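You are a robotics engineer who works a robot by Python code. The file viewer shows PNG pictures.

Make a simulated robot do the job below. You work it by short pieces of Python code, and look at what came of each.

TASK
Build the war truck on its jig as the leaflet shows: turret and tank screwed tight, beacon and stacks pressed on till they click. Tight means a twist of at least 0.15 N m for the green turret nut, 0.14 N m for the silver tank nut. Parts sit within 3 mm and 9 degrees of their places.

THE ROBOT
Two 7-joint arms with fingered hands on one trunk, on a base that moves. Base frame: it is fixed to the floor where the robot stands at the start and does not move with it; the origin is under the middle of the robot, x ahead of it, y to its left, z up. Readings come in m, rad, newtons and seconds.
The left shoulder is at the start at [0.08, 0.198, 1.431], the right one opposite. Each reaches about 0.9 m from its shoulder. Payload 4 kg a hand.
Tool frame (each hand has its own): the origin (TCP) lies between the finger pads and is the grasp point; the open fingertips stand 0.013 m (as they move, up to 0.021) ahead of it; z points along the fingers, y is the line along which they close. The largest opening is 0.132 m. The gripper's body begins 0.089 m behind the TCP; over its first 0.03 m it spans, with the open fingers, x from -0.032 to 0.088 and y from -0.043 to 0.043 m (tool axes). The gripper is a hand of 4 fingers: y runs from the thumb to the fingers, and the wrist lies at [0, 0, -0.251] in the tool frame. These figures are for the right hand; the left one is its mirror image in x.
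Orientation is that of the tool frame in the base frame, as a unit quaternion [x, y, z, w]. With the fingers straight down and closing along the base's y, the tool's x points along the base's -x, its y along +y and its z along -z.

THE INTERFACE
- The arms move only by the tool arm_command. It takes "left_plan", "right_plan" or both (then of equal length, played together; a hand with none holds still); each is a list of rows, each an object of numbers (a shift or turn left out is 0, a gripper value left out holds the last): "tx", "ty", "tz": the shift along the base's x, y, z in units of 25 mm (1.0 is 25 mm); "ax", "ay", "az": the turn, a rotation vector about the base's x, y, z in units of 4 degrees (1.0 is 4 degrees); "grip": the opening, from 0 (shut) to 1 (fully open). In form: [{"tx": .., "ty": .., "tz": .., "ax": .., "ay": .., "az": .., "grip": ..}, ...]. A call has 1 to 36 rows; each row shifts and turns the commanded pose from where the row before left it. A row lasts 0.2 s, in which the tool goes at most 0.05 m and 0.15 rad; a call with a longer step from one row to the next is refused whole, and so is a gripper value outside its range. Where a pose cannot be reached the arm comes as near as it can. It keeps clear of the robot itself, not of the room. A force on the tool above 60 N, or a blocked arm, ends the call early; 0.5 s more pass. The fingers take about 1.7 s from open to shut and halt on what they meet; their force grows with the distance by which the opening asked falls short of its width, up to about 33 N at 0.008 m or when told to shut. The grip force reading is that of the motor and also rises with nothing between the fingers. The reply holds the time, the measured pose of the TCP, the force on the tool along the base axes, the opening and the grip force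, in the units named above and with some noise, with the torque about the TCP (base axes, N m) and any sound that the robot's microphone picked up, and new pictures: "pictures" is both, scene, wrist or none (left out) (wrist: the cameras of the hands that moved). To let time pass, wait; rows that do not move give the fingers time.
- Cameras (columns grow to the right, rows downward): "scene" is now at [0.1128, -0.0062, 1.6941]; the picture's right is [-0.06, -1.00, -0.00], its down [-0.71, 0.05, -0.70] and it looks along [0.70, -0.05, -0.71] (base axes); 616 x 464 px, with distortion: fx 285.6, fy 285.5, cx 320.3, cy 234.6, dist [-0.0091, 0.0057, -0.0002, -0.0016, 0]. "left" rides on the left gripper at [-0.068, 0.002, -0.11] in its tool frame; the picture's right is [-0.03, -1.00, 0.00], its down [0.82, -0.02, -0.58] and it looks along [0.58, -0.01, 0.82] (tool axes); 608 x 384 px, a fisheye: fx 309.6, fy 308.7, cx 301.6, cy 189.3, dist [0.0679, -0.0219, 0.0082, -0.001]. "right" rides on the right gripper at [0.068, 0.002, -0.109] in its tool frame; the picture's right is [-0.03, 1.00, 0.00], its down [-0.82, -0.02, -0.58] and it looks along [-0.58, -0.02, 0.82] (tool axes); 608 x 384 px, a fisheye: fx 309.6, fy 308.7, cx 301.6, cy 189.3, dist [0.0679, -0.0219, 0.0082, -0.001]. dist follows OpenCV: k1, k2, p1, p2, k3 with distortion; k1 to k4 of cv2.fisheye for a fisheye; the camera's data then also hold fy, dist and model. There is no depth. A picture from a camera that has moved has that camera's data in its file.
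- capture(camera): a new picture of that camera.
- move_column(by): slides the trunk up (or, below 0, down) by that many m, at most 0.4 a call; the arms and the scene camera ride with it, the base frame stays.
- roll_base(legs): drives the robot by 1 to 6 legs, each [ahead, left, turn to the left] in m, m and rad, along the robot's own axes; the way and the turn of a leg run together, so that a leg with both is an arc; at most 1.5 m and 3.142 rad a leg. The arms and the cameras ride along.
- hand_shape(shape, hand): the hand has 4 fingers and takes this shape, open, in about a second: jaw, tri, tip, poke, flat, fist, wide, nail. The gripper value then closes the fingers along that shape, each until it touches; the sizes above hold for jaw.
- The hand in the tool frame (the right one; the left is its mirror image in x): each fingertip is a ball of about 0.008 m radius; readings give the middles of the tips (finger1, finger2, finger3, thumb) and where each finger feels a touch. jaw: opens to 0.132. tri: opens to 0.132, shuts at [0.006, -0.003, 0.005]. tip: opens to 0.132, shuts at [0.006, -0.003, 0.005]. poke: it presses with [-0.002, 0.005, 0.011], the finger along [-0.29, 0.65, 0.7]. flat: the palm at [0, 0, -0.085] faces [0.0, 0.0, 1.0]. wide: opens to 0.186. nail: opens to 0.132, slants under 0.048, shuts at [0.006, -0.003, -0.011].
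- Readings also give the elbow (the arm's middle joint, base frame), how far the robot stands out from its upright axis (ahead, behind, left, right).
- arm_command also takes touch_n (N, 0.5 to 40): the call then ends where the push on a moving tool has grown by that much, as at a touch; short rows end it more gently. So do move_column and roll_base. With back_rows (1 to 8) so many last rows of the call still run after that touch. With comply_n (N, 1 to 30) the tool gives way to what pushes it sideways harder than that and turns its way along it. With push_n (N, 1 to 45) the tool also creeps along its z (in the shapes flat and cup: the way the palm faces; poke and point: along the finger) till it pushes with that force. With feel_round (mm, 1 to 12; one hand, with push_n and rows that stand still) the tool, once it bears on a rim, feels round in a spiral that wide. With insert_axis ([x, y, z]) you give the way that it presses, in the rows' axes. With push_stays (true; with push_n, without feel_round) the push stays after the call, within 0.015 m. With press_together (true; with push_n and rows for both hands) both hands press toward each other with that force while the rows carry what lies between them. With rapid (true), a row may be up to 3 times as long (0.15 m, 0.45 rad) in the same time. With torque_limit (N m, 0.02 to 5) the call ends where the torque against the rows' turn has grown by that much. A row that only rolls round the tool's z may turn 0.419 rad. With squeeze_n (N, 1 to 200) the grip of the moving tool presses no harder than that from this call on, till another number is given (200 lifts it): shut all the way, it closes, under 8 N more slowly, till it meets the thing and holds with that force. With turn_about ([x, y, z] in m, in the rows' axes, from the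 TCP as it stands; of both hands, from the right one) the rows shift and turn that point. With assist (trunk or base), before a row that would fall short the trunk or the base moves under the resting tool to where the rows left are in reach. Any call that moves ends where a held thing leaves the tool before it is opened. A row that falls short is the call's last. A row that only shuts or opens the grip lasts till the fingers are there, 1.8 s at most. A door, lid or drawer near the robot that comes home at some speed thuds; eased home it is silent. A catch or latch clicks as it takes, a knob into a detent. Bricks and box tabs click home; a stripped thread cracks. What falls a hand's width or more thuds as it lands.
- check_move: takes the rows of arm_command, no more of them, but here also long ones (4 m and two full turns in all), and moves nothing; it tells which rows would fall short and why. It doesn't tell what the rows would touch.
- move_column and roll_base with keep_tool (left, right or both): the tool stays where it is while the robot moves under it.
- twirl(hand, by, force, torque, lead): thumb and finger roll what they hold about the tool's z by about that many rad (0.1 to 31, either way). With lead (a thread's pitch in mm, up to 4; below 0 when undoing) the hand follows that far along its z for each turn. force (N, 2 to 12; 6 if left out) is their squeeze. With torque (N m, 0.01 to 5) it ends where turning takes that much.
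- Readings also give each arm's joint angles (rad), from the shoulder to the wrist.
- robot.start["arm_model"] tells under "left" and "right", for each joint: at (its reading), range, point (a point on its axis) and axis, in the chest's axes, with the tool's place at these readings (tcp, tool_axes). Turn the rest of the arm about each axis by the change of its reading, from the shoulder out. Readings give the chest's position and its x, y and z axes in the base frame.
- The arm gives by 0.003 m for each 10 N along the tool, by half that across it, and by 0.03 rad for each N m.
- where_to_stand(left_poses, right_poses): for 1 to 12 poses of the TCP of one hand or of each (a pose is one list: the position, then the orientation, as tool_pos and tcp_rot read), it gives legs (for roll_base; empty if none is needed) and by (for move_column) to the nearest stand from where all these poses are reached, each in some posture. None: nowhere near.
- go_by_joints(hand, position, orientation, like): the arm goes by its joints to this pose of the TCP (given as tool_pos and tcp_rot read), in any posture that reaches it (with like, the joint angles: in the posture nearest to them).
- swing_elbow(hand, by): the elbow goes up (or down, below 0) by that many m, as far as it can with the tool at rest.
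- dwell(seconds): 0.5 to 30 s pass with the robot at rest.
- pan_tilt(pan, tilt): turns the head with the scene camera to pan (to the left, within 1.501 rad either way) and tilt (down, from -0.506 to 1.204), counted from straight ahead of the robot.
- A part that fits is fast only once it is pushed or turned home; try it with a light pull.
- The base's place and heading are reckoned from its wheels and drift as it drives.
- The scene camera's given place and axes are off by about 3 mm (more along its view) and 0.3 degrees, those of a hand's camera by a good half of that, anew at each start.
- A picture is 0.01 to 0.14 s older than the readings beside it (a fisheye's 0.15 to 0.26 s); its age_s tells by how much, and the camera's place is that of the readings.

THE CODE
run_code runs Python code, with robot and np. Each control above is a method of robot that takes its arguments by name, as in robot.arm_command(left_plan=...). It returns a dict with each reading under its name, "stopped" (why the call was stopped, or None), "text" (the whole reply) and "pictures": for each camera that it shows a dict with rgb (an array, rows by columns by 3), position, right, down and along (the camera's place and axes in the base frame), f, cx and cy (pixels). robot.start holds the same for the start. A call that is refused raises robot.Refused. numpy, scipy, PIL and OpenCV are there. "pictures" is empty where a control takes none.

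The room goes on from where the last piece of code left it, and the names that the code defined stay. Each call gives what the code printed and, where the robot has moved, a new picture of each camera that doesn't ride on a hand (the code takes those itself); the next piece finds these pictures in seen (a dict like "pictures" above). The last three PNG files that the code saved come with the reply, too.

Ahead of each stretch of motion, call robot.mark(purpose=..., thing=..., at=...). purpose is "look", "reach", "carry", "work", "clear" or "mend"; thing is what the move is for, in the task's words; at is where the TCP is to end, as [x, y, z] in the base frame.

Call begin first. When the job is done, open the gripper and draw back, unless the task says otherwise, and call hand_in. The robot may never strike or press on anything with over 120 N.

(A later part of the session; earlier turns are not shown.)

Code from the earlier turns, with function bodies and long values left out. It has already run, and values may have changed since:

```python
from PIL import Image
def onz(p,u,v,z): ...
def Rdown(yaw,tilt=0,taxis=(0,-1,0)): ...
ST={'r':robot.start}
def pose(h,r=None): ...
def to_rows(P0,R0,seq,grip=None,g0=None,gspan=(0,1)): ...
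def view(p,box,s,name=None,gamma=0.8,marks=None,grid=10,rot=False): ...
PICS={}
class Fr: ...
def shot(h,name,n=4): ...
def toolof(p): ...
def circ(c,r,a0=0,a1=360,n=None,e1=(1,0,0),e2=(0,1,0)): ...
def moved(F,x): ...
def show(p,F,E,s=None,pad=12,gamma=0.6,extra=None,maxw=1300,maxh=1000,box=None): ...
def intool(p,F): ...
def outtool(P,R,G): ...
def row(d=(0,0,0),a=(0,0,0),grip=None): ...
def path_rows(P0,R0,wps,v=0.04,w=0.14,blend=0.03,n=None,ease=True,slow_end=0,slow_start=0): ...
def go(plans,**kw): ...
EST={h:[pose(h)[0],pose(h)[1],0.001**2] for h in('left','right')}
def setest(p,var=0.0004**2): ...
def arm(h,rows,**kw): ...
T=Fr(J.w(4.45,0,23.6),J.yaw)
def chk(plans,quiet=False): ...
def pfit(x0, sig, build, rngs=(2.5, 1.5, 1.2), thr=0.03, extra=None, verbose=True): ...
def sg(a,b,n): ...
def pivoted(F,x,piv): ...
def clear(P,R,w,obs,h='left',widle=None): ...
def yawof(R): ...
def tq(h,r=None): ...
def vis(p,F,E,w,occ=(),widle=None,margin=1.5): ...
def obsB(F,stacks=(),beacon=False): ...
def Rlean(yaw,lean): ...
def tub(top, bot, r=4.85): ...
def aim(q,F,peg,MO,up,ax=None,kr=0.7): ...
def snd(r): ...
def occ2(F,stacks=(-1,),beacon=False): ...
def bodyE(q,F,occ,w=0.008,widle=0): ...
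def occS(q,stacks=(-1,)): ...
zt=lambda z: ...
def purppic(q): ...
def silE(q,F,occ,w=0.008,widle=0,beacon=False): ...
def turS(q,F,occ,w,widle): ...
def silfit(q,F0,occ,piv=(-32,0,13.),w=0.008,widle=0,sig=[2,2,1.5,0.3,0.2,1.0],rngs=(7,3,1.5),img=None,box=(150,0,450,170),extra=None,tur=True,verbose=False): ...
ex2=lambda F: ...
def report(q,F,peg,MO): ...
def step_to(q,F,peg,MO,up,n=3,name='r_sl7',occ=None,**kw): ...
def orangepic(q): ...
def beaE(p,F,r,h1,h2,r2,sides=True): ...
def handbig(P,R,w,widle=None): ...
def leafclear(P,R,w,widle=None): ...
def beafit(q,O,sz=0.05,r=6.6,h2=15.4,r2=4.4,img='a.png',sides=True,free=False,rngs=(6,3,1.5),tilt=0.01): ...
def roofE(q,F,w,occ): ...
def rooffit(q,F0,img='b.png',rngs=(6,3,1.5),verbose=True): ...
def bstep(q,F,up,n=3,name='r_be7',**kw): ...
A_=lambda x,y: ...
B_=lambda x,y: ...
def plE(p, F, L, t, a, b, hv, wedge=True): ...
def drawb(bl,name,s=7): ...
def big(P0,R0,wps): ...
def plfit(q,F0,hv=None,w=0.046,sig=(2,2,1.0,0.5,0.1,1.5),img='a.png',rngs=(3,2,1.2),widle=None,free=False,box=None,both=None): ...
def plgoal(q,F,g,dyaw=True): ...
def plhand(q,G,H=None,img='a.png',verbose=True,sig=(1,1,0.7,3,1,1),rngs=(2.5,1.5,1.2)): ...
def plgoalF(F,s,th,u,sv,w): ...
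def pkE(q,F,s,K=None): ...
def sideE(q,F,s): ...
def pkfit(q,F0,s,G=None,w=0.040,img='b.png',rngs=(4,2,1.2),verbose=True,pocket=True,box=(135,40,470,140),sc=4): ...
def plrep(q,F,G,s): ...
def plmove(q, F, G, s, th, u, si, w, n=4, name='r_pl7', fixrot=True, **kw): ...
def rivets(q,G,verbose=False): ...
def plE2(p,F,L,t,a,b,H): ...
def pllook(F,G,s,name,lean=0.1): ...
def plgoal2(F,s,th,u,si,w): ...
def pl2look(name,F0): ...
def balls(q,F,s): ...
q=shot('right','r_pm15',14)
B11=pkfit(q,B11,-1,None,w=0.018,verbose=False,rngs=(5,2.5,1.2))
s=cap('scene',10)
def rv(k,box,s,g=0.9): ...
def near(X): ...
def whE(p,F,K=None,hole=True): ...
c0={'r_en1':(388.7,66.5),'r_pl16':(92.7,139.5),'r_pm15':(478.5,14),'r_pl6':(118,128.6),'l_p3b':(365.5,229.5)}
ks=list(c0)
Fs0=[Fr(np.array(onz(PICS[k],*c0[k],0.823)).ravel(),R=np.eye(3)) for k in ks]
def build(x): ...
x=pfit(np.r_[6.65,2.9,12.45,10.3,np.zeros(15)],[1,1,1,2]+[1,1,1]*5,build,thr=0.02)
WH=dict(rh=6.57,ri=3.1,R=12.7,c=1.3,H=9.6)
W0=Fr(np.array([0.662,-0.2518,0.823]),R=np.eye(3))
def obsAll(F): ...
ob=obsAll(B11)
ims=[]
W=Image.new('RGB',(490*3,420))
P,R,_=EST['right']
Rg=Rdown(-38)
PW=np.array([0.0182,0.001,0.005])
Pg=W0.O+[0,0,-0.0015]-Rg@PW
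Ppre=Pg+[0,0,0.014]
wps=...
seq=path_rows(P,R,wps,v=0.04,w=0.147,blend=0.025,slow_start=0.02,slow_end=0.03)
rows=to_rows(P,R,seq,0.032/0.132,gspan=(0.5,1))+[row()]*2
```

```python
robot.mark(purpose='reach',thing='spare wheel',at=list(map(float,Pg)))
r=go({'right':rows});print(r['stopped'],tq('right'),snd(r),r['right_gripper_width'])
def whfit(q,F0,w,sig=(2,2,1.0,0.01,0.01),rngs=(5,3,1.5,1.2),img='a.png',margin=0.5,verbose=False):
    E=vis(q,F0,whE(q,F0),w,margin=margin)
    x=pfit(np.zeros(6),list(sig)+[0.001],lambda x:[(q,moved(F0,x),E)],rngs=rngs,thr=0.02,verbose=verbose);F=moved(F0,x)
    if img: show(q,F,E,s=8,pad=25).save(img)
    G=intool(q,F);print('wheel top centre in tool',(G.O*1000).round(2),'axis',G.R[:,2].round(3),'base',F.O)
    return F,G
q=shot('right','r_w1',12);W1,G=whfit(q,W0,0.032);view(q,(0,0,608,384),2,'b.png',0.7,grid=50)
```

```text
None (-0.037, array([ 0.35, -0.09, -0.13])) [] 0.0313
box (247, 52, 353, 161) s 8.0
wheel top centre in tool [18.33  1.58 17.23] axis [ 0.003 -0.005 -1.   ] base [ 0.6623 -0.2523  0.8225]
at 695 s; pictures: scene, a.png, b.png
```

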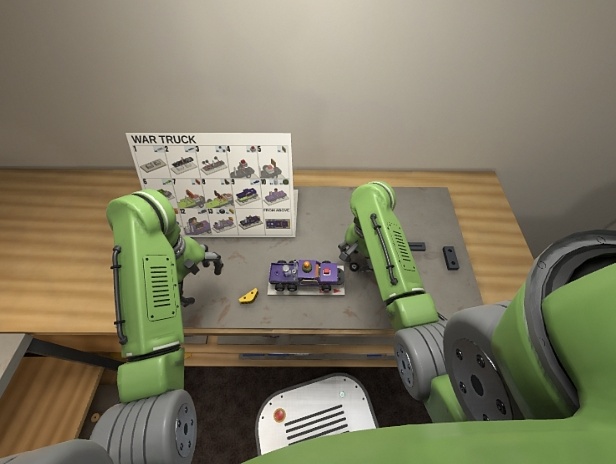

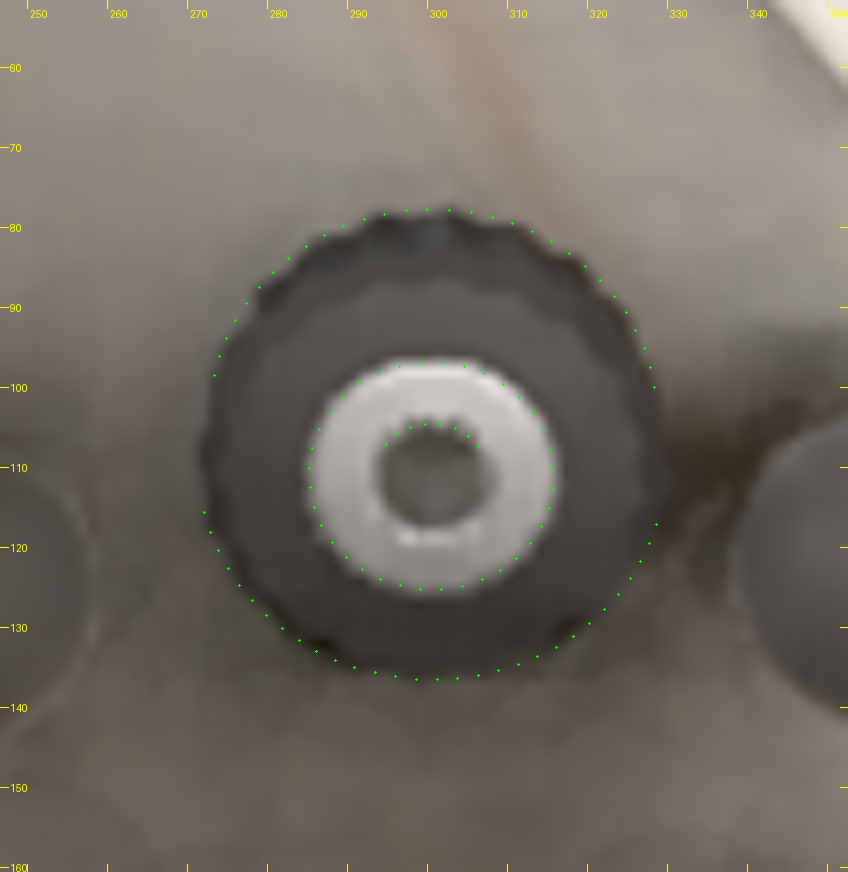

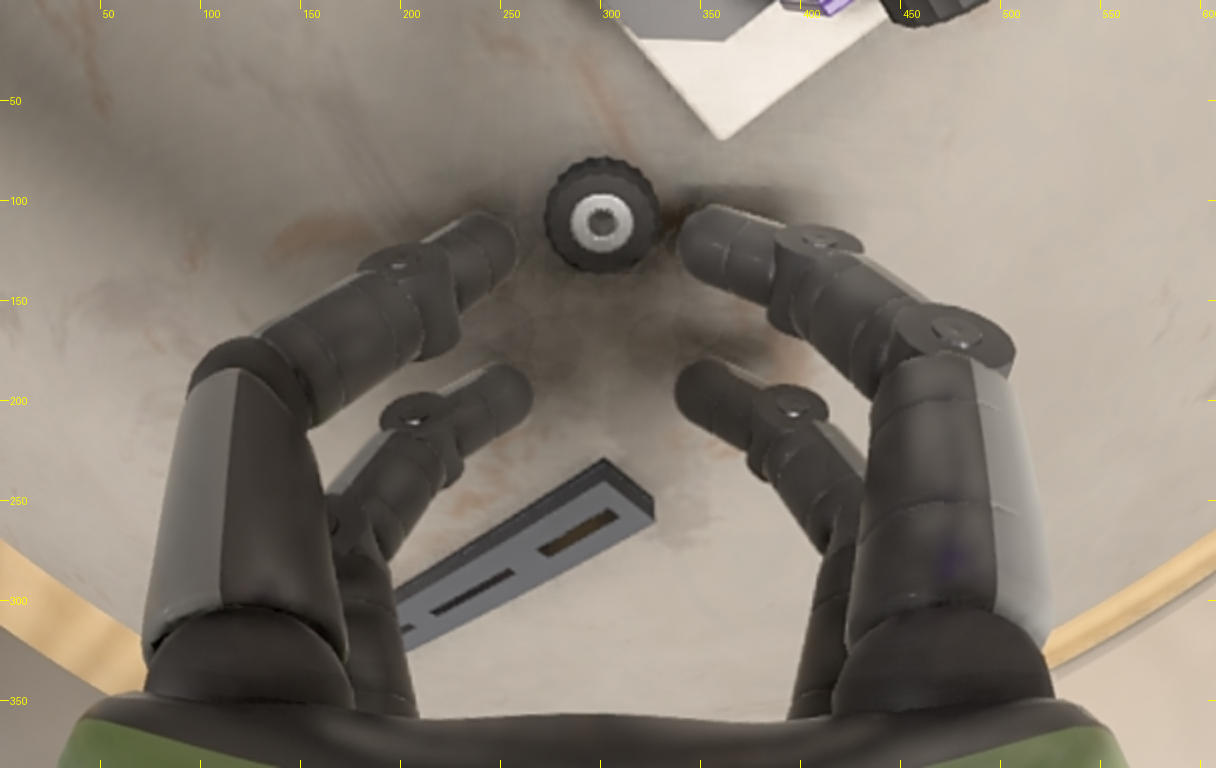

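```python
P,R=toolof(q)
d=R@(G.O-np.array([0.0182,0.0008,0.0030]));print(d*1000)
r=arm('right',[row(d*k) for k in (0.3,0.3,0.18,0.1,0.07,0.05)]+[row()]*2,touch_n=2);print(r['stopped'],tq('right'),snd(r),r.get('right_touch'))
q=shot('right','r_w2',12);W2,G=whfit(q,W1,0.032);print(toolof(q)[0],np.array(ST['r']['right_fingertips']))
```

```text
[  0.3017   0.6775 -14.2322]
stopped in row 7 (right hand): the force on the tool changed by as much as was asked; the commanded pose now lies on the row's line, as far along as the tool got (0.026, array([-0.2,  0.6, -0.1])) [] None
box (242, 64, 354, 177) s 8.0
wheel top centre in tool [17.15  0.89  4.16] axis [ 0.003 -0.005 -1.   ] base [ 0.6619 -0.2515  0.8236]
[ 0.6749 -0.2628  0.8277] [[ 0.0172  0.0234  0.0048]
 [-0.018   0.0236  0.0048]
 [-0.0174 -0.0245  0.0045]
 [ 0.018  -0.0237  0.0048]]
at 697 s; pictures: scene, a.png
```

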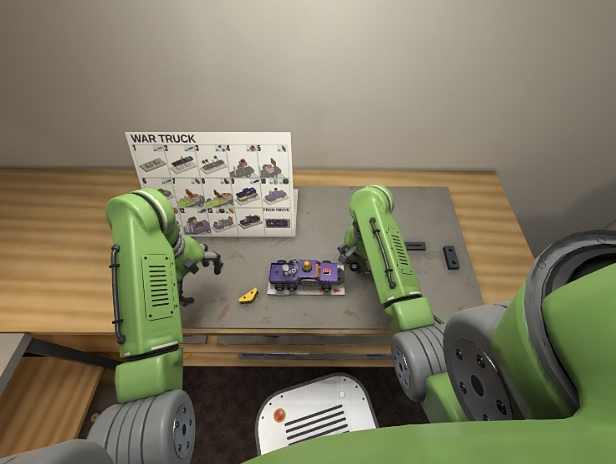

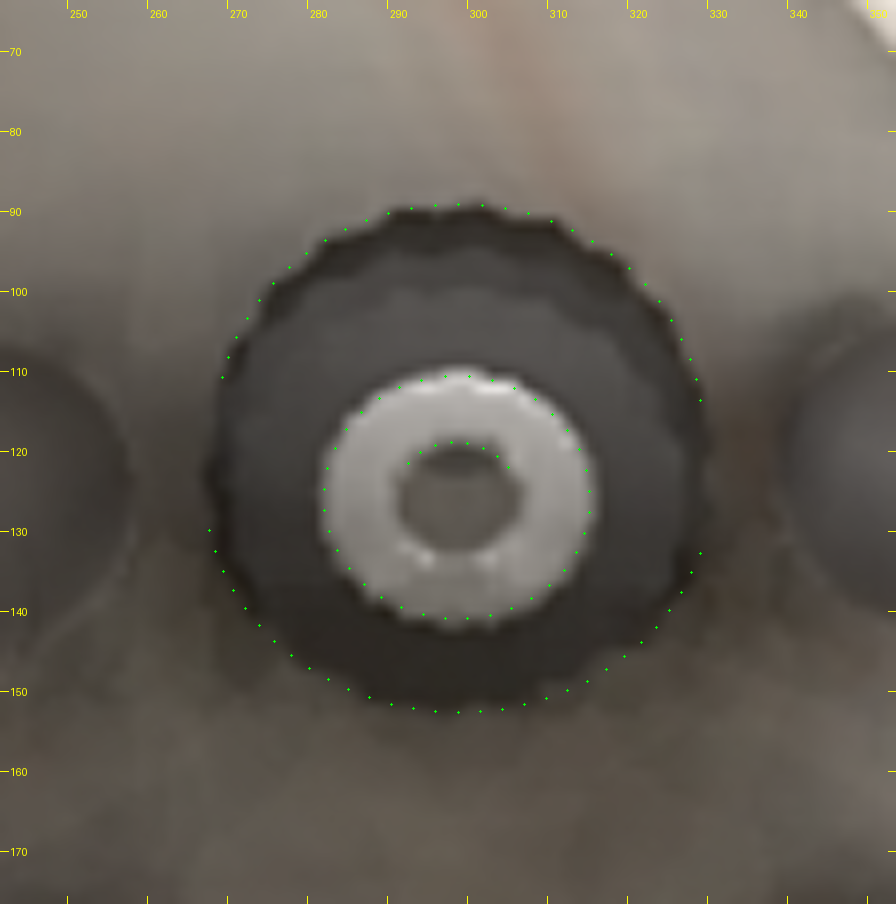

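```python
P,R=toolof(q)
d=R@np.array([-0.0009,0,0.0007])
r=arm('right',[row(d*0.6),row(d*0.4),row(),row(grip=0.0),row(),row()],squeeze_n=4);print(r['stopped'],tq('right'),snd(r),r.get('right_touch'),r['right_gripper_width'],r['right_grip_force'])
q=shot('right','r_w3',12);W3,G=whfit(q,W2,0.023,sig=(2,2,1,3,3));print(toolof(q)[0],np.array(ST['r']['right_fingertips']))
```

```text
None (0.04, array([0.36, 0.41, 1.34])) [] [[0.0183, 0.0132, 0.0057], None, None, [0.0171, -0.0119, 0.0059]] 0.013 3.7
box (246, 61, 355, 175) s 8.0
wheel top centre in tool [18.19  2.    4.13] axis [ 0.023  0.003 -1.   ] base [ 0.662  -0.2503  0.8234]
[ 0.6751 -0.2631  0.8275] [[ 0.0183  0.0211  0.0048]
 [-0.0179  0.0064  0.0063]
 [-0.018  -0.0058  0.0065]
 [ 0.0185 -0.0186  0.0058]]
at 699 s; pictures: scene, a.png
```

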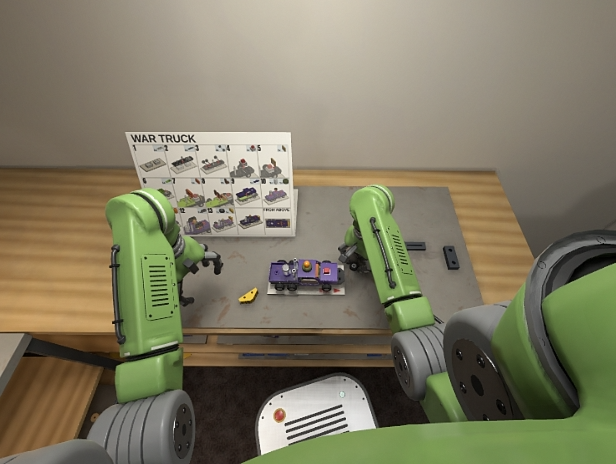

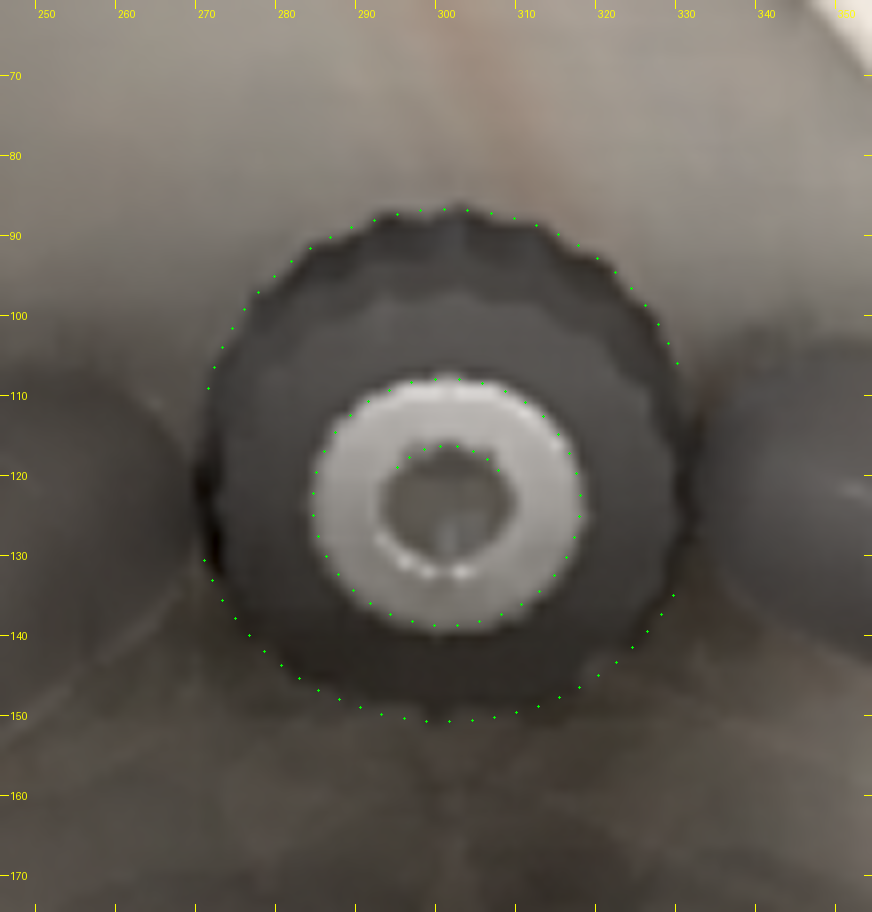

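```python
setest(q);P,R,_=EST['right']
MO=G.w(0,0,-10.0)*1000;print(MO)
psi=B11.yaw+180+0.5;Rn=Rdown(psi);print(psi)
Pn=B11.w(-90,0,37)-Rn@MO/1000;Pend=B11.w(-81.9,0,12)-Rn@MO/1000;print(Pn,Pend)
wps=[(P+[0.002,0,0.03],R),(np.array([0.692,-0.20,0.905]),Rdown(0)),(np.array([0.675,-0.07,0.925]),Rdown(62)),(Pn+[0.012,0,0.010],Rdown(88)),(Pn,Rn)]
seq=path_rows(P,R,wps,v=0.04,w=0.147,blend=0.03,slow_start=0.025,slow_end=0.05)
for Pp,Rp in seq: print(Pp.round(3),round(yawof(Rp)),min(clear(Pp,Rp,0.024,ob,'right',0.0).items(),key=lambda a:a[1]),leafclear(Pp,Rp,0.024)[0],B11.l(Pp+Rp@MO/1000).round(0))
rows=to_rows(P,R,seq)+[row()]*2;print(len(rows),chk({'right':rows}))
print(chk({'right':to_rows(P,R,seq+[(Pend,Rn)])}))
```

```text
[17.9559  1.9728 14.1265]
91.0522276510239
[ 0.6176 -0.0164  0.9007] [ 0.618  -0.0252  0.876 ]
[ 0.675 -0.263  0.83 ] -38 ('jig', 7.4) 154.1 [124.  43. -40.]
[ 0.677 -0.261  0.853] -37 ('jig', 23.7) 157.1 [123.  45. -18.]
[ 0.681 -0.247  0.869] -28 ('nose', 24.7) 149.6 [112.  48.  -1.]
[ 0.684 -0.233  0.88 ] -20 ('hood', 23.2) 136.9 [101.  50.  10.]
[ 0.687 -0.22   0.89 ] -12 ('hood', 24.2) 126.5 [90. 52. 20.]
[ 0.689 -0.205  0.899] -4 ('hood', 27.4) 118.6 [78. 54. 29.]
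[ 0.69  -0.19   0.905] 5 ('plate1', 24.8) 111.5 [65. 54. 36.]
[ 0.688 -0.173  0.909] 13 ('plate1', 20.8) 105.9 [51. 53. 41.]
[ 0.686 -0.156  0.912] 21 ('cab', 17.8) 100.1 [37. 52. 44.]
[ 0.684 -0.139  0.914] 29 ('cab', 17.4) 97.9 [22. 50. 47.]
[ 0.682 -0.121  0.917] 38 ('cab', 18.1) 90.3 [ 7. 49. 50.]
[ 0.679 -0.104  0.92 ] 46 ('stack+1', 16.6) 83.7 [-8. 49. 53.]
[ 0.676 -0.087  0.922] 54 ('stack+1', 14.5) 82.0 [-23.  48.  56.]
[ 0.67  -0.069  0.922] 62 ('stack+1', 16.0) 85.7 [-39.  44.  57.]
[ 0.66  -0.052  0.92 ] 71 ('tank2', 20.4) 94.1 [-55.  36.  55.]
[ 0.646 -0.035  0.916] 79 ('tank2', 17.6) 105.7 [-71.  24.  51.]
[ 0.63 -0.02  0.91] 87 ('tank', 21.7) 118.2 [-87.  11.  46.]
[ 0.62  -0.016  0.902] 91 ('tank', 22.4) 125.4 [-90.   2.  39.]
[ 0.618 -0.016  0.901] 91 ('tank', 22.4) 126.6 [-90.  -0.  37.]
21 every row is in reach
every row is in reach
at 699 s; pictures: scene
```

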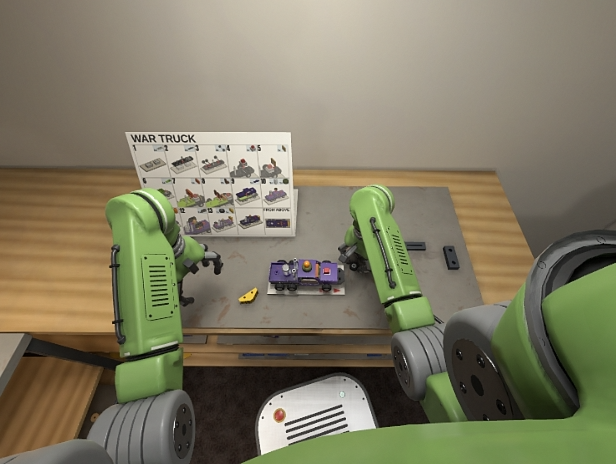

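```python
robot.mark(purpose='carry',thing='spare wheel',at=list(map(float,Pend)))
r=go({'right':rows});print(r['stopped'],tq('right'),snd(r),r.get('right_touch'),r['right_gripper_width'],r['right_grip_force'])
q=shot('right','r_w4',14);P,R=toolof(q)
W4,G=whfit(q,outtool(P,R,G),0.023,sig=(1,1,1,3,3),rngs=(3,1.5,1.2),img='c.png')
view(q,(200,0,400,170),6,'a.png',0.7,marks=[(B11.w(np.array([[-81.9,0,16.3],[-81.9,0,5],[-98.6,25.87,13],[-98.6,-25.87,13]])),(255,0,0))])
```

```text
None (0.026, array([-0.35,  0.1 , -0.27])) [] [[0.0194, 0.0147, 0.0051], None, None, [0.0184, -0.0117, 0.0048]] 0.0133 3.6
box (246, 61, 355, 175) s 8.0
wheel top centre in tool [18.1   2.3   4.32] axis [ 0.028  0.012 -1.   ] base [ 0.6187 -0.0352  0.8959]
at 703 s; pictures: scene, c.png, a.png
```

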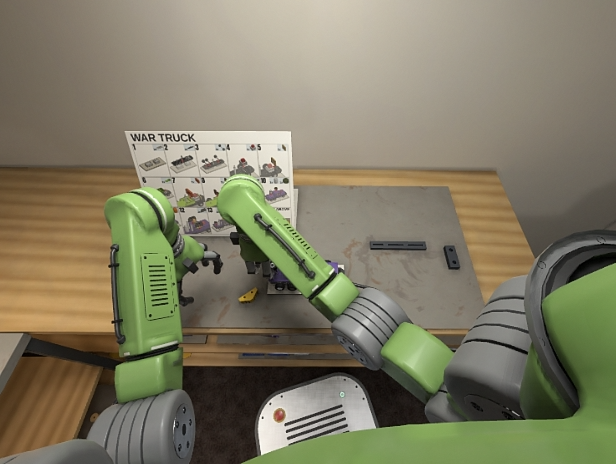

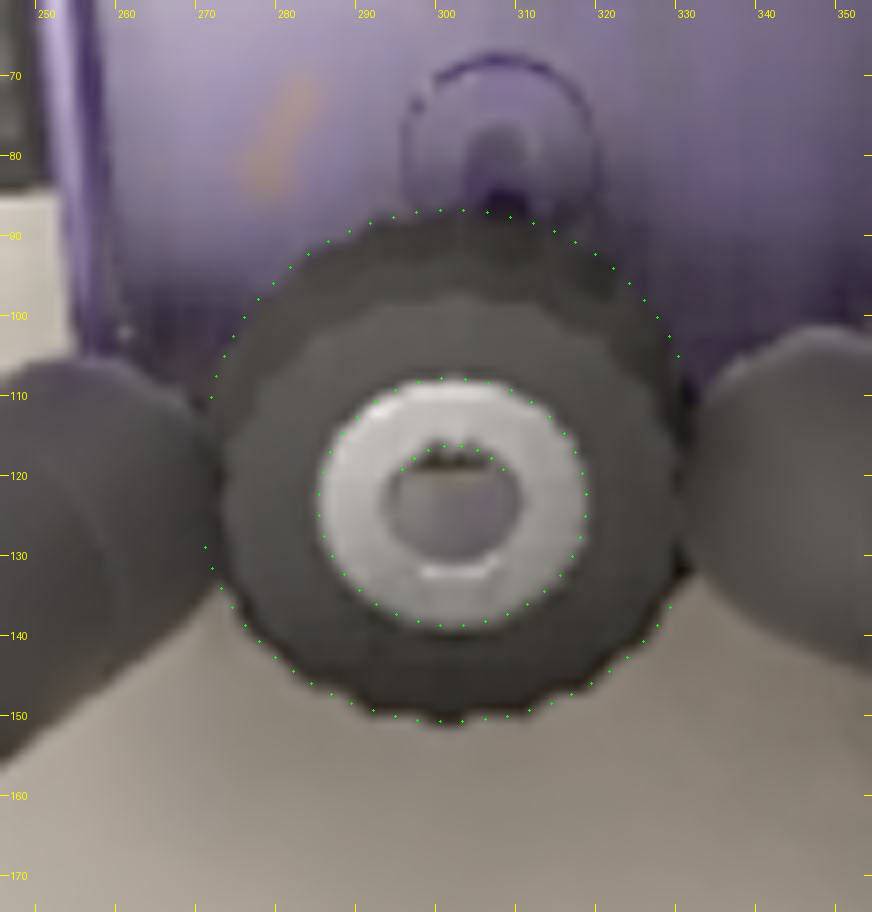

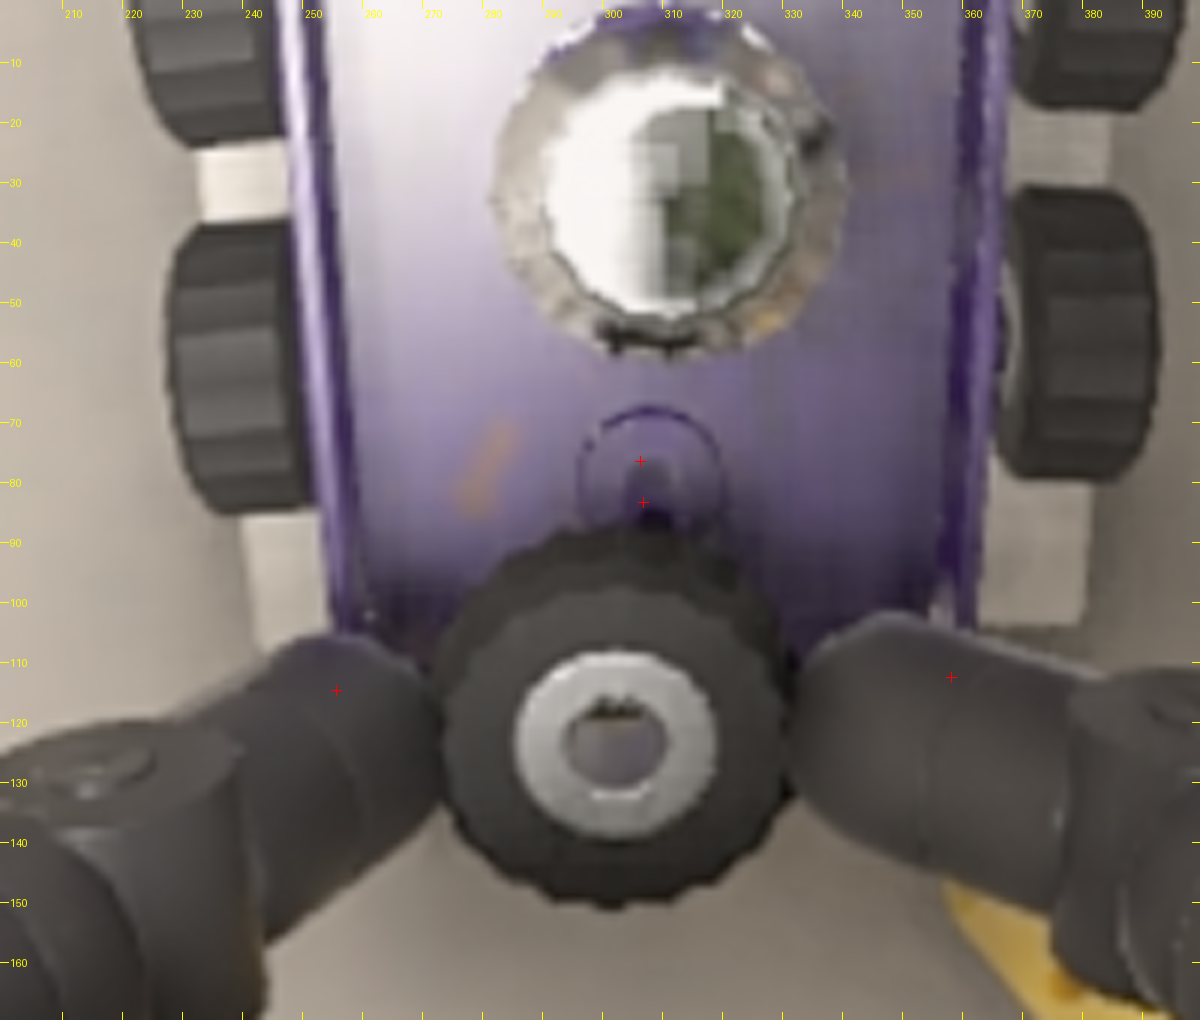

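```python
def bedE(q,F,disc=True,rd=6.3,rt=10.75,ut=-54.2):
    E=[sg((-96,s_*25.87,13.05),(-36,s_*25.87,13.05),30) for s_ in(1,-1)]+[circ((ut,0,35.5),rt,70,290,n=40)]
    if disc: E+=[circ((-81.9,0,5),rd,-100,100,n=24)]
    return np.vstack(E)
def bedfit(q,F0,G=None,w=0.023,disc=True,rngs=(6,3,1.5,1.2),img='b.png',free=False,TK=[10.75,-54.2,6.3]):
    P,R=toolof(q);occ=[]
    if G is not None:
        Fw=outtool(P,R,G);occ=[(Fw.w(0,0,-5),14.2)]
    E0=bedE(q,F0,disc,TK[2],TK[0],TK[1]);keep=vis(q,F0,np.c_[E0,np.arange(len(E0))],w,occ,widle=0.0)[:,-1].astype(int);piv=np.array([-75,0,13.])
    def build(x): return [(q,pivoted(F0,x[:6],piv),bedE(q,F0,disc,TK[2]+x[6],TK[0]+x[7],TK[1]+x[8])[keep])]
    x=pfit(np.zeros(9),[2,2,1.5,0.4,0.3,1]+([0.4,0.3,0.5] if free else [0.001]*3),build,rngs=rngs,thr=0.015,verbose=free);_,F,E=build(x)[0]
    if img: show(q,F,E,box=(220,0,400,160),s=6,gamma=0.6,extra=[(F.w(circ((-81.9,0,16.3),2,n=12)[:,:3]),(255,0,0))]).save(img)
    return F,x
B12,x=bedfit(q,B11,G,free=True);TK=[10.75+x[7],-54.2+x[8],6.3+x[6]]
peg=np.array([-81.9,0,16.3]);MO=G.w(0,0,-10.0)*1000;report(q,B12,peg,MO);print(B12.O,B12.yaw,(B12.R.T@outtool(P,R,G).R[:,2]).round(3))
```

```text
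x [-0.76 -0.05 -0.63 -0.15  0.33  0.16 -0.77 -1.    0.94] 
sd [0.22 0.05 0.28 0.2  0.28 0.2  0.12 0.08 0.26] ['112/112 med 0.32']
box (220, 0, 400, 160) s 6.0
mouth-peg [-6.9   2.75 20.51] ray miss [-15.7    2.73   0.  ]
[ 0.6175 -0.1246  0.8512] -89.28828545591934 [ 0.054 -0.     0.999]
at 703 s; pictures: b.png
```

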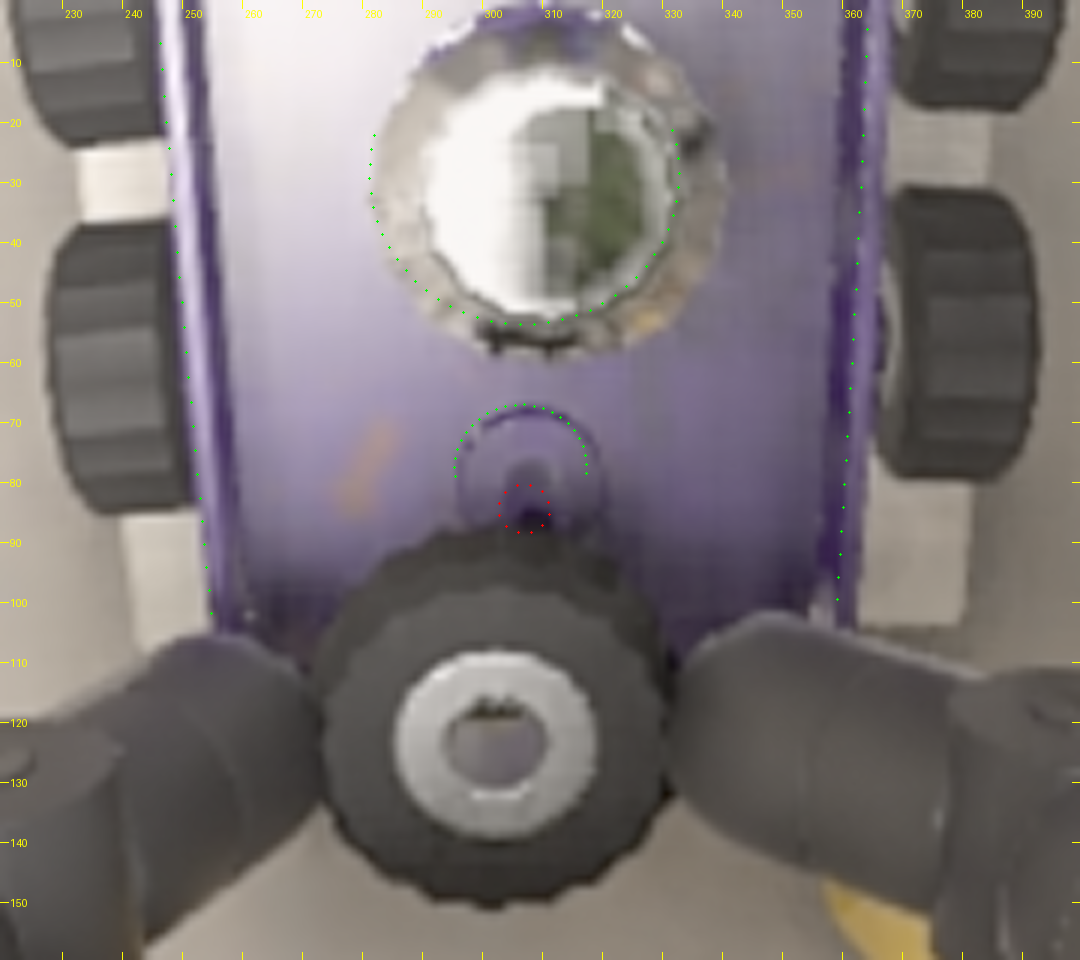

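```python
F0=moved(B11,np.array([-1.0,-0.8,3.5,0,0,0]))
B12,x=bedfit(q,F0,G,free=True,rngs=(2.5,1.5,1.2));TK=[10.75+x[7],-54.2+x[8],6.3+x[6]]
report(q,B12,peg,MO);print(B12.O,B12.yaw,(B12.R.T@outtool(P,R,G).R[:,2]).round(3),B12.l(q['position']),toolof(q)[0],pose('right')[0])
```

```text
x [ 0.8  -0.03  0.69  0.84  0.12 -0.22 -0.1   0.1   0.18] 
sd [0.2  0.05 0.28 0.18 0.28 0.2  0.13 0.07 0.25] ['110/111 med 0.20']
box (220, 0, 400, 160) s 6.0
mouth-peg [-7.37  3.78 15.68] ray miss [-14.18   3.45   0.  ]
[ 0.6163 -0.1251  0.8563] -89.66867536408684 [0.057 0.017 0.998] [-36.6096   6.3496 153.4197] [ 0.6206 -0.0171  0.9003] [ 0.6192 -0.0165  0.9001]
at 703 s; pictures: b.png
```

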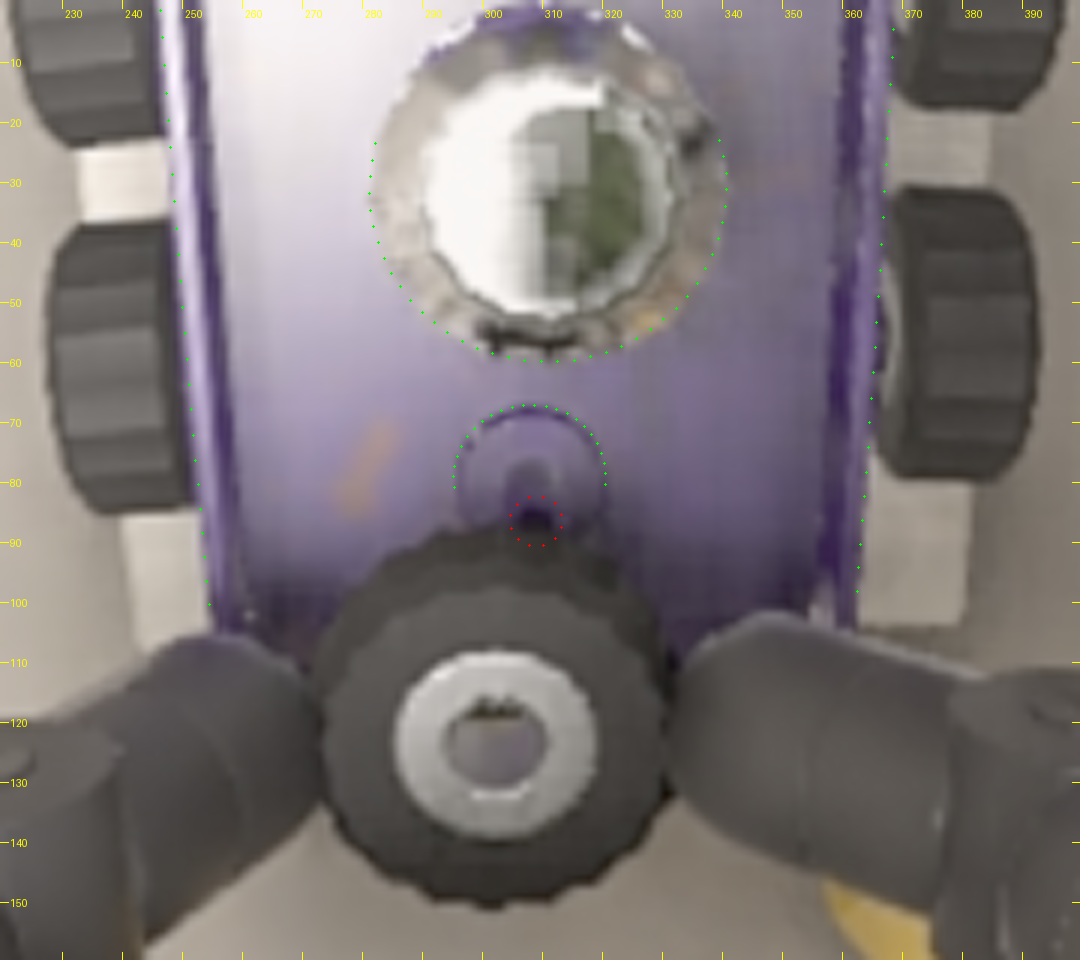

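```python
P,R=toolof(q)
Pn,Rn,dr=aim(q,B12,peg,MO,4.0);print((Pn-P)*1000,dr)
dd=Pn-P;seq=[(P+dd*np.array([a,a,b]),R) for a,b in ((0.3,0.2),(0.65,0.5),(0.88,0.78),(0.97,0.93),(1,1))]
r=arm('right',to_rows(P,R,seq)+[row()]*2);print(r['stopped'],tq('right'),snd(r),r.get('right_touch'))
def whlook(name,F,G):
    q=shot('right',name,14);P,R=toolof(q)
    Wk,G=whfit(q,outtool(P,R,G),0.023,sig=(1,1,0.5,1,1),rngs=(3,1.5,1.2),img=None)
    F2,x=bedfit(q,F,G,disc=False,rngs=(3,1.5,1.2),TK=TK);MO=G.w(0,0,-10.0)*1000;report(q,F2,peg,MO)
    view(q,(262,80,342,160),12,'a.png',0.5,marks=[(F2.w(circ(peg,2.4,n=24)[:,:3]),(255,0,0),1),(Wk.w(circ((0,0,-10),3.1,n=24)[:,:3]),(0,255,0),1)])
    return q,F2,G,MO
q,B13,G,MO=whlook('r_w5',B12,G)
```

```text
[ -3.3282  -9.4284 -11.5714] [ 0.0032  0.4015 -1.    ]
None (0.013, array([-0.18,  0.14, -0.73])) [] [[0.0184, 0.0145, 0.0047], None, None, [0.0179, -0.0113, 0.0054]]
wheel top centre in tool [18.02  2.27  4.42] axis [ 0.031  0.021 -0.999] base [ 0.6151 -0.044   0.8854]
box (220, 0, 400, 160) s 6.0
mouth-peg [1.85 0.   4.78] ray miss [-0.22 -0.11  0.  ]
at 705 s; pictures: scene, b.png, a.png
```

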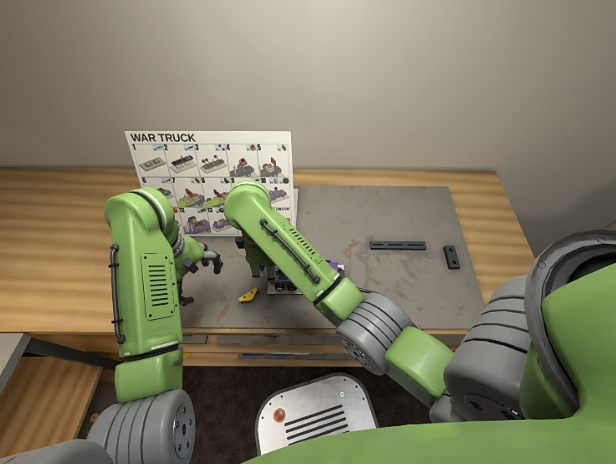

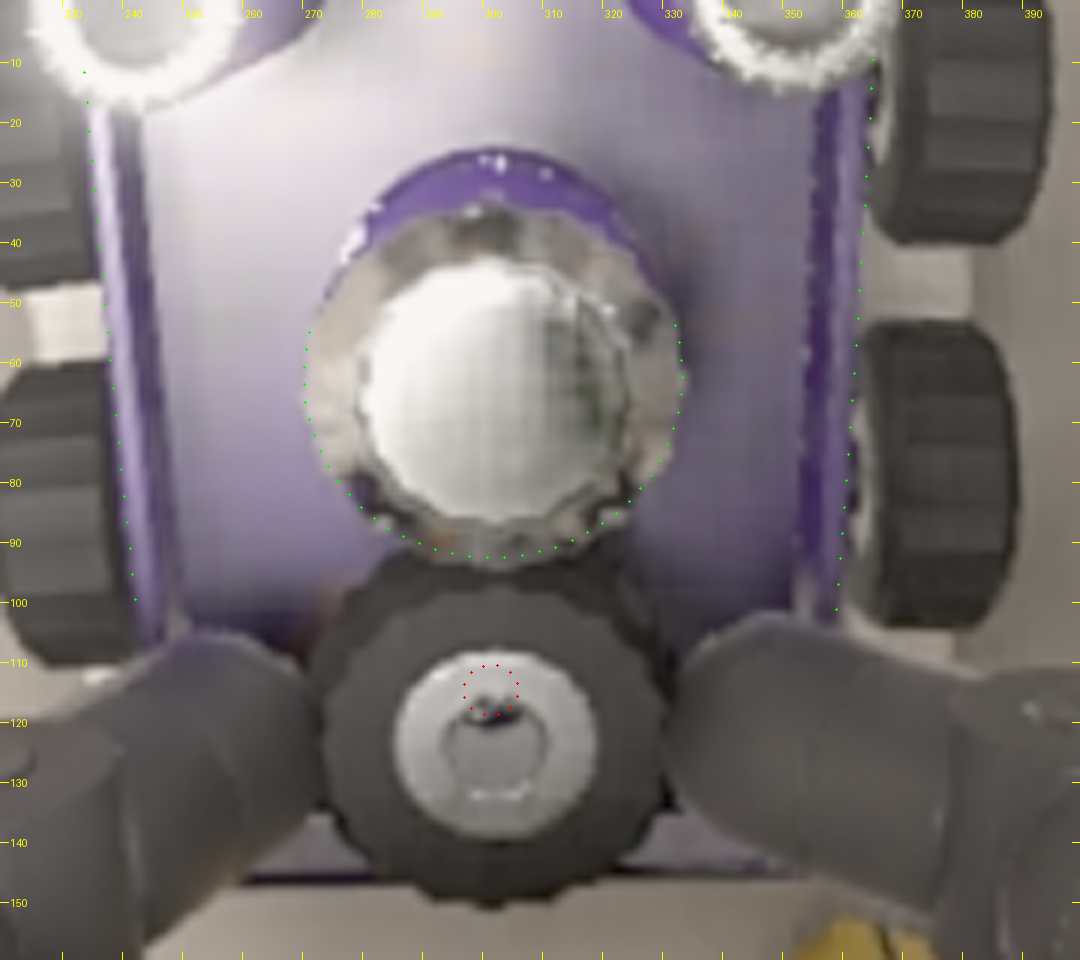

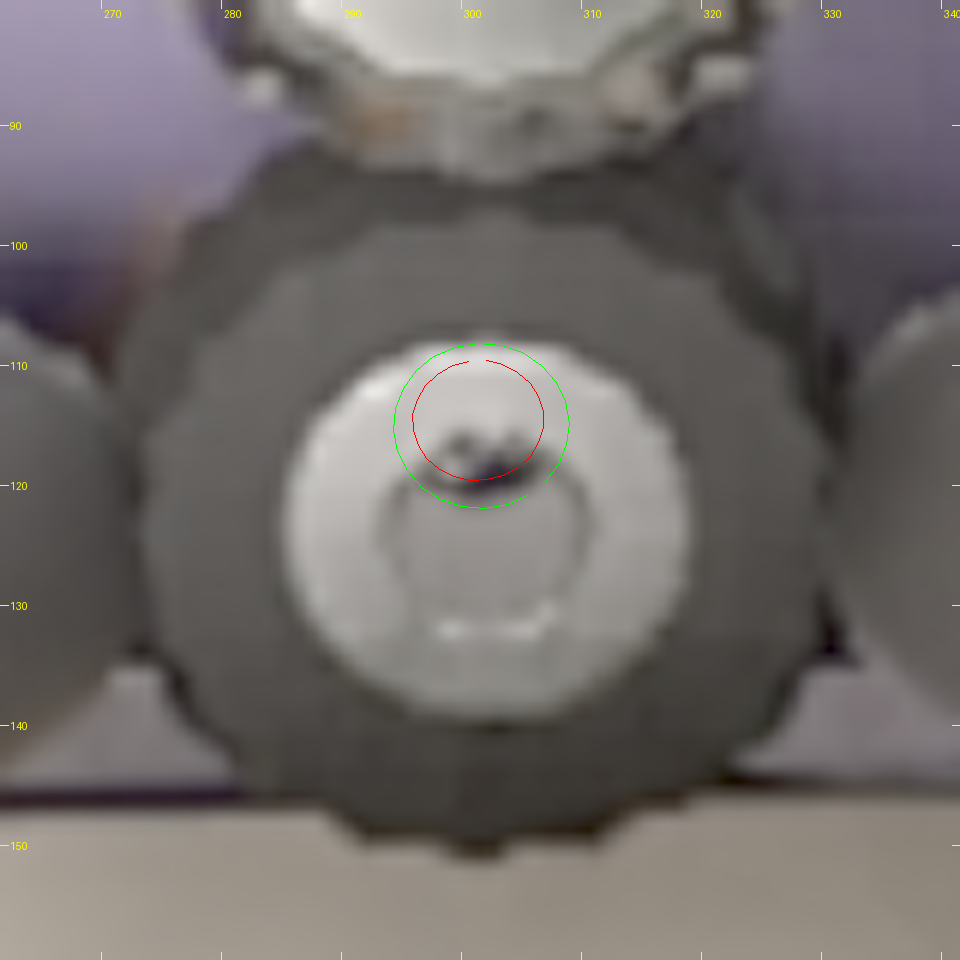

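```python
d1=B13.w(-1.85,0.05,-4.6)-B13.w(0,0,0);d2=B13.w(0,0,-4.2)-B13.w(0,0,0)
r=arm('right',[row(d1*0.35),row(d1*0.35),row(d1*0.3)]+[row(d2*0.27)]*3+[row(d2*0.19)]+[row()]*2,touch_n=1.8);print(r['stopped'],tq('right'),snd(r),r.get('right_touch'))
q,B13,G,MO=whlook('r_w6',B13,G)
```

```text
None (0.014, array([ 0.34,  0.2 , -0.05])) [] [[0.0189, 0.0131, 0.0052], None, None, [0.0183, -0.0125, 0.0054]]
wheel top centre in tool [17.98  1.44  4.5 ] axis [ 0.035  0.003 -0.999] base [ 0.6159 -0.0427  0.8758]
box (220, 0, 400, 160) s 6.0
mouth-peg [ 1.55  0.3  -1.19] ray miss [ 2.06  0.3  -0.  ]
at 707 s; pictures: scene, b.png, a.png
```

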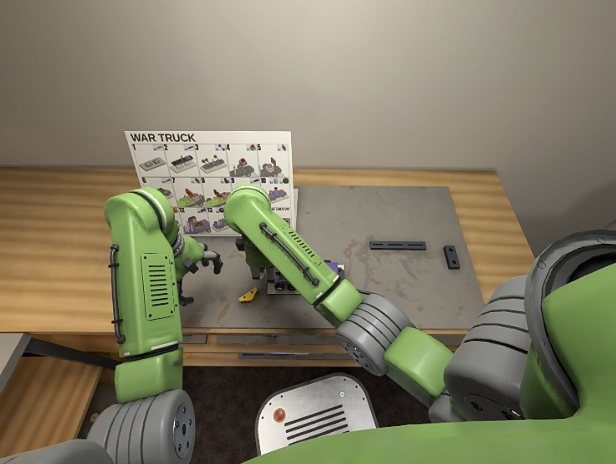

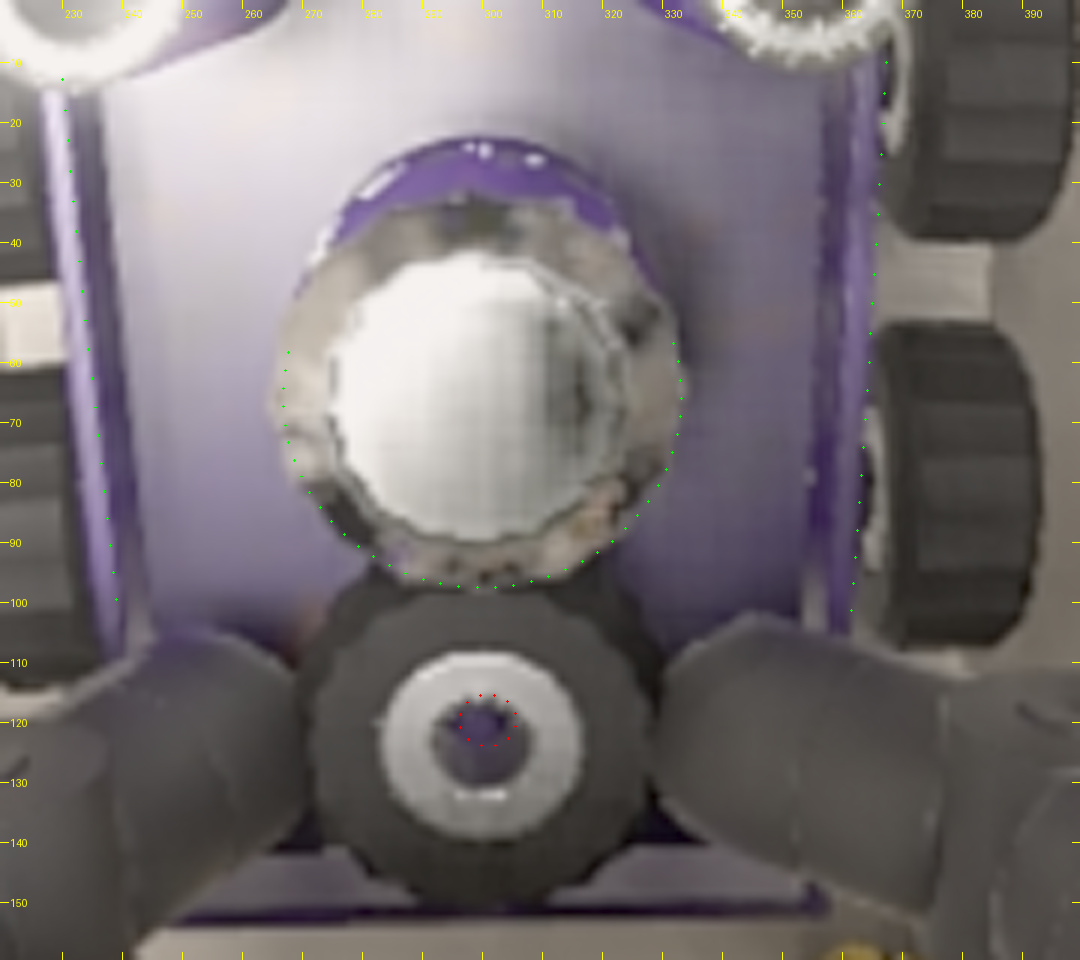

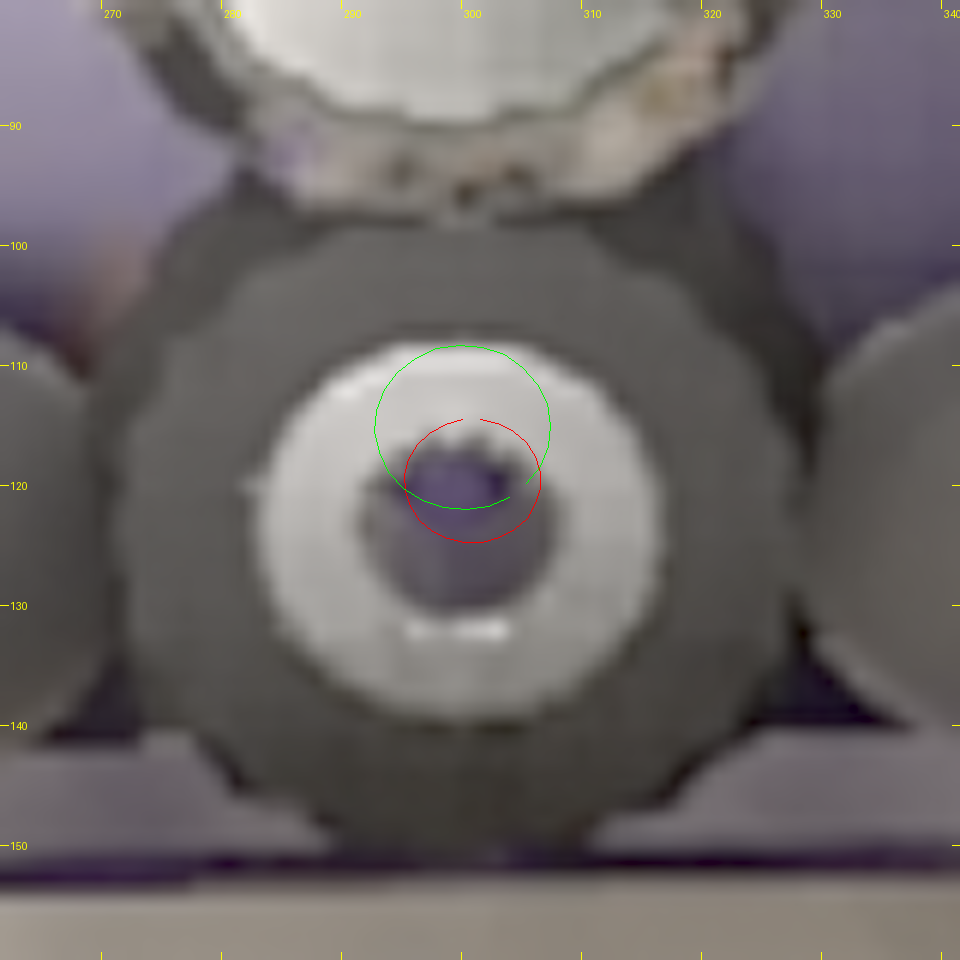

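```python
F0=moved(B13,np.array([0,0.6,3.0,0,0,0]))
B14,x=bedfit(q,F0,G,disc=False,rngs=(2.5,1.5,1.2),TK=TK);report(q,B14,peg,MO)
P,R=toolof(q);tips=np.array(ST['r']['right_fingertips']);print([B14.l(P+R@t).round(1) for t in tips])
walls={'wl':(B14,(-98.6,23.7,0),(-24,25.9,13)),'wr':(B14,(-98.6,-25.9,0),(-24,-23.7,13)),'wb':(B14,(-98.6,-25.9,0),(-94.5,25.9,13))}
for w_,up in ((0.024,0),(0.028,0),(0.028,0.0015),(0.029,0.002)):
    print(w_,up,clear(P+[0,0,up]+R@np.array([0,0.0007,0]),R,w_,walls,'right'))
```

```text
box (220, 0, 400, 160) s 6.0
mouth-peg [ 0.25 -0.5  -4.52] ray miss [ 2.21 -0.44 -0.  ]
[array([-81. , -18.6,  20.8]), array([-116.8,   -6. ,   21.9]), array([-116.8,    6.6,   22.1]), array([-81.4,  18.3,  19.7])]
0.024 0 {'wl': 0.4, 'wr': 1.7, 'wb': 7.2}
0.028 0 {'wl': -0.2, 'wr': 1.1, 'wb': 7.2}
0.028 0.0015 {'wl': 1.3, 'wr': 2.5, 'wb': 8.0}
0.029 0.002 {'wl': 1.7, 'wr': 2.9, 'wb': 8.3}
at 707 s; pictures: b.png
```

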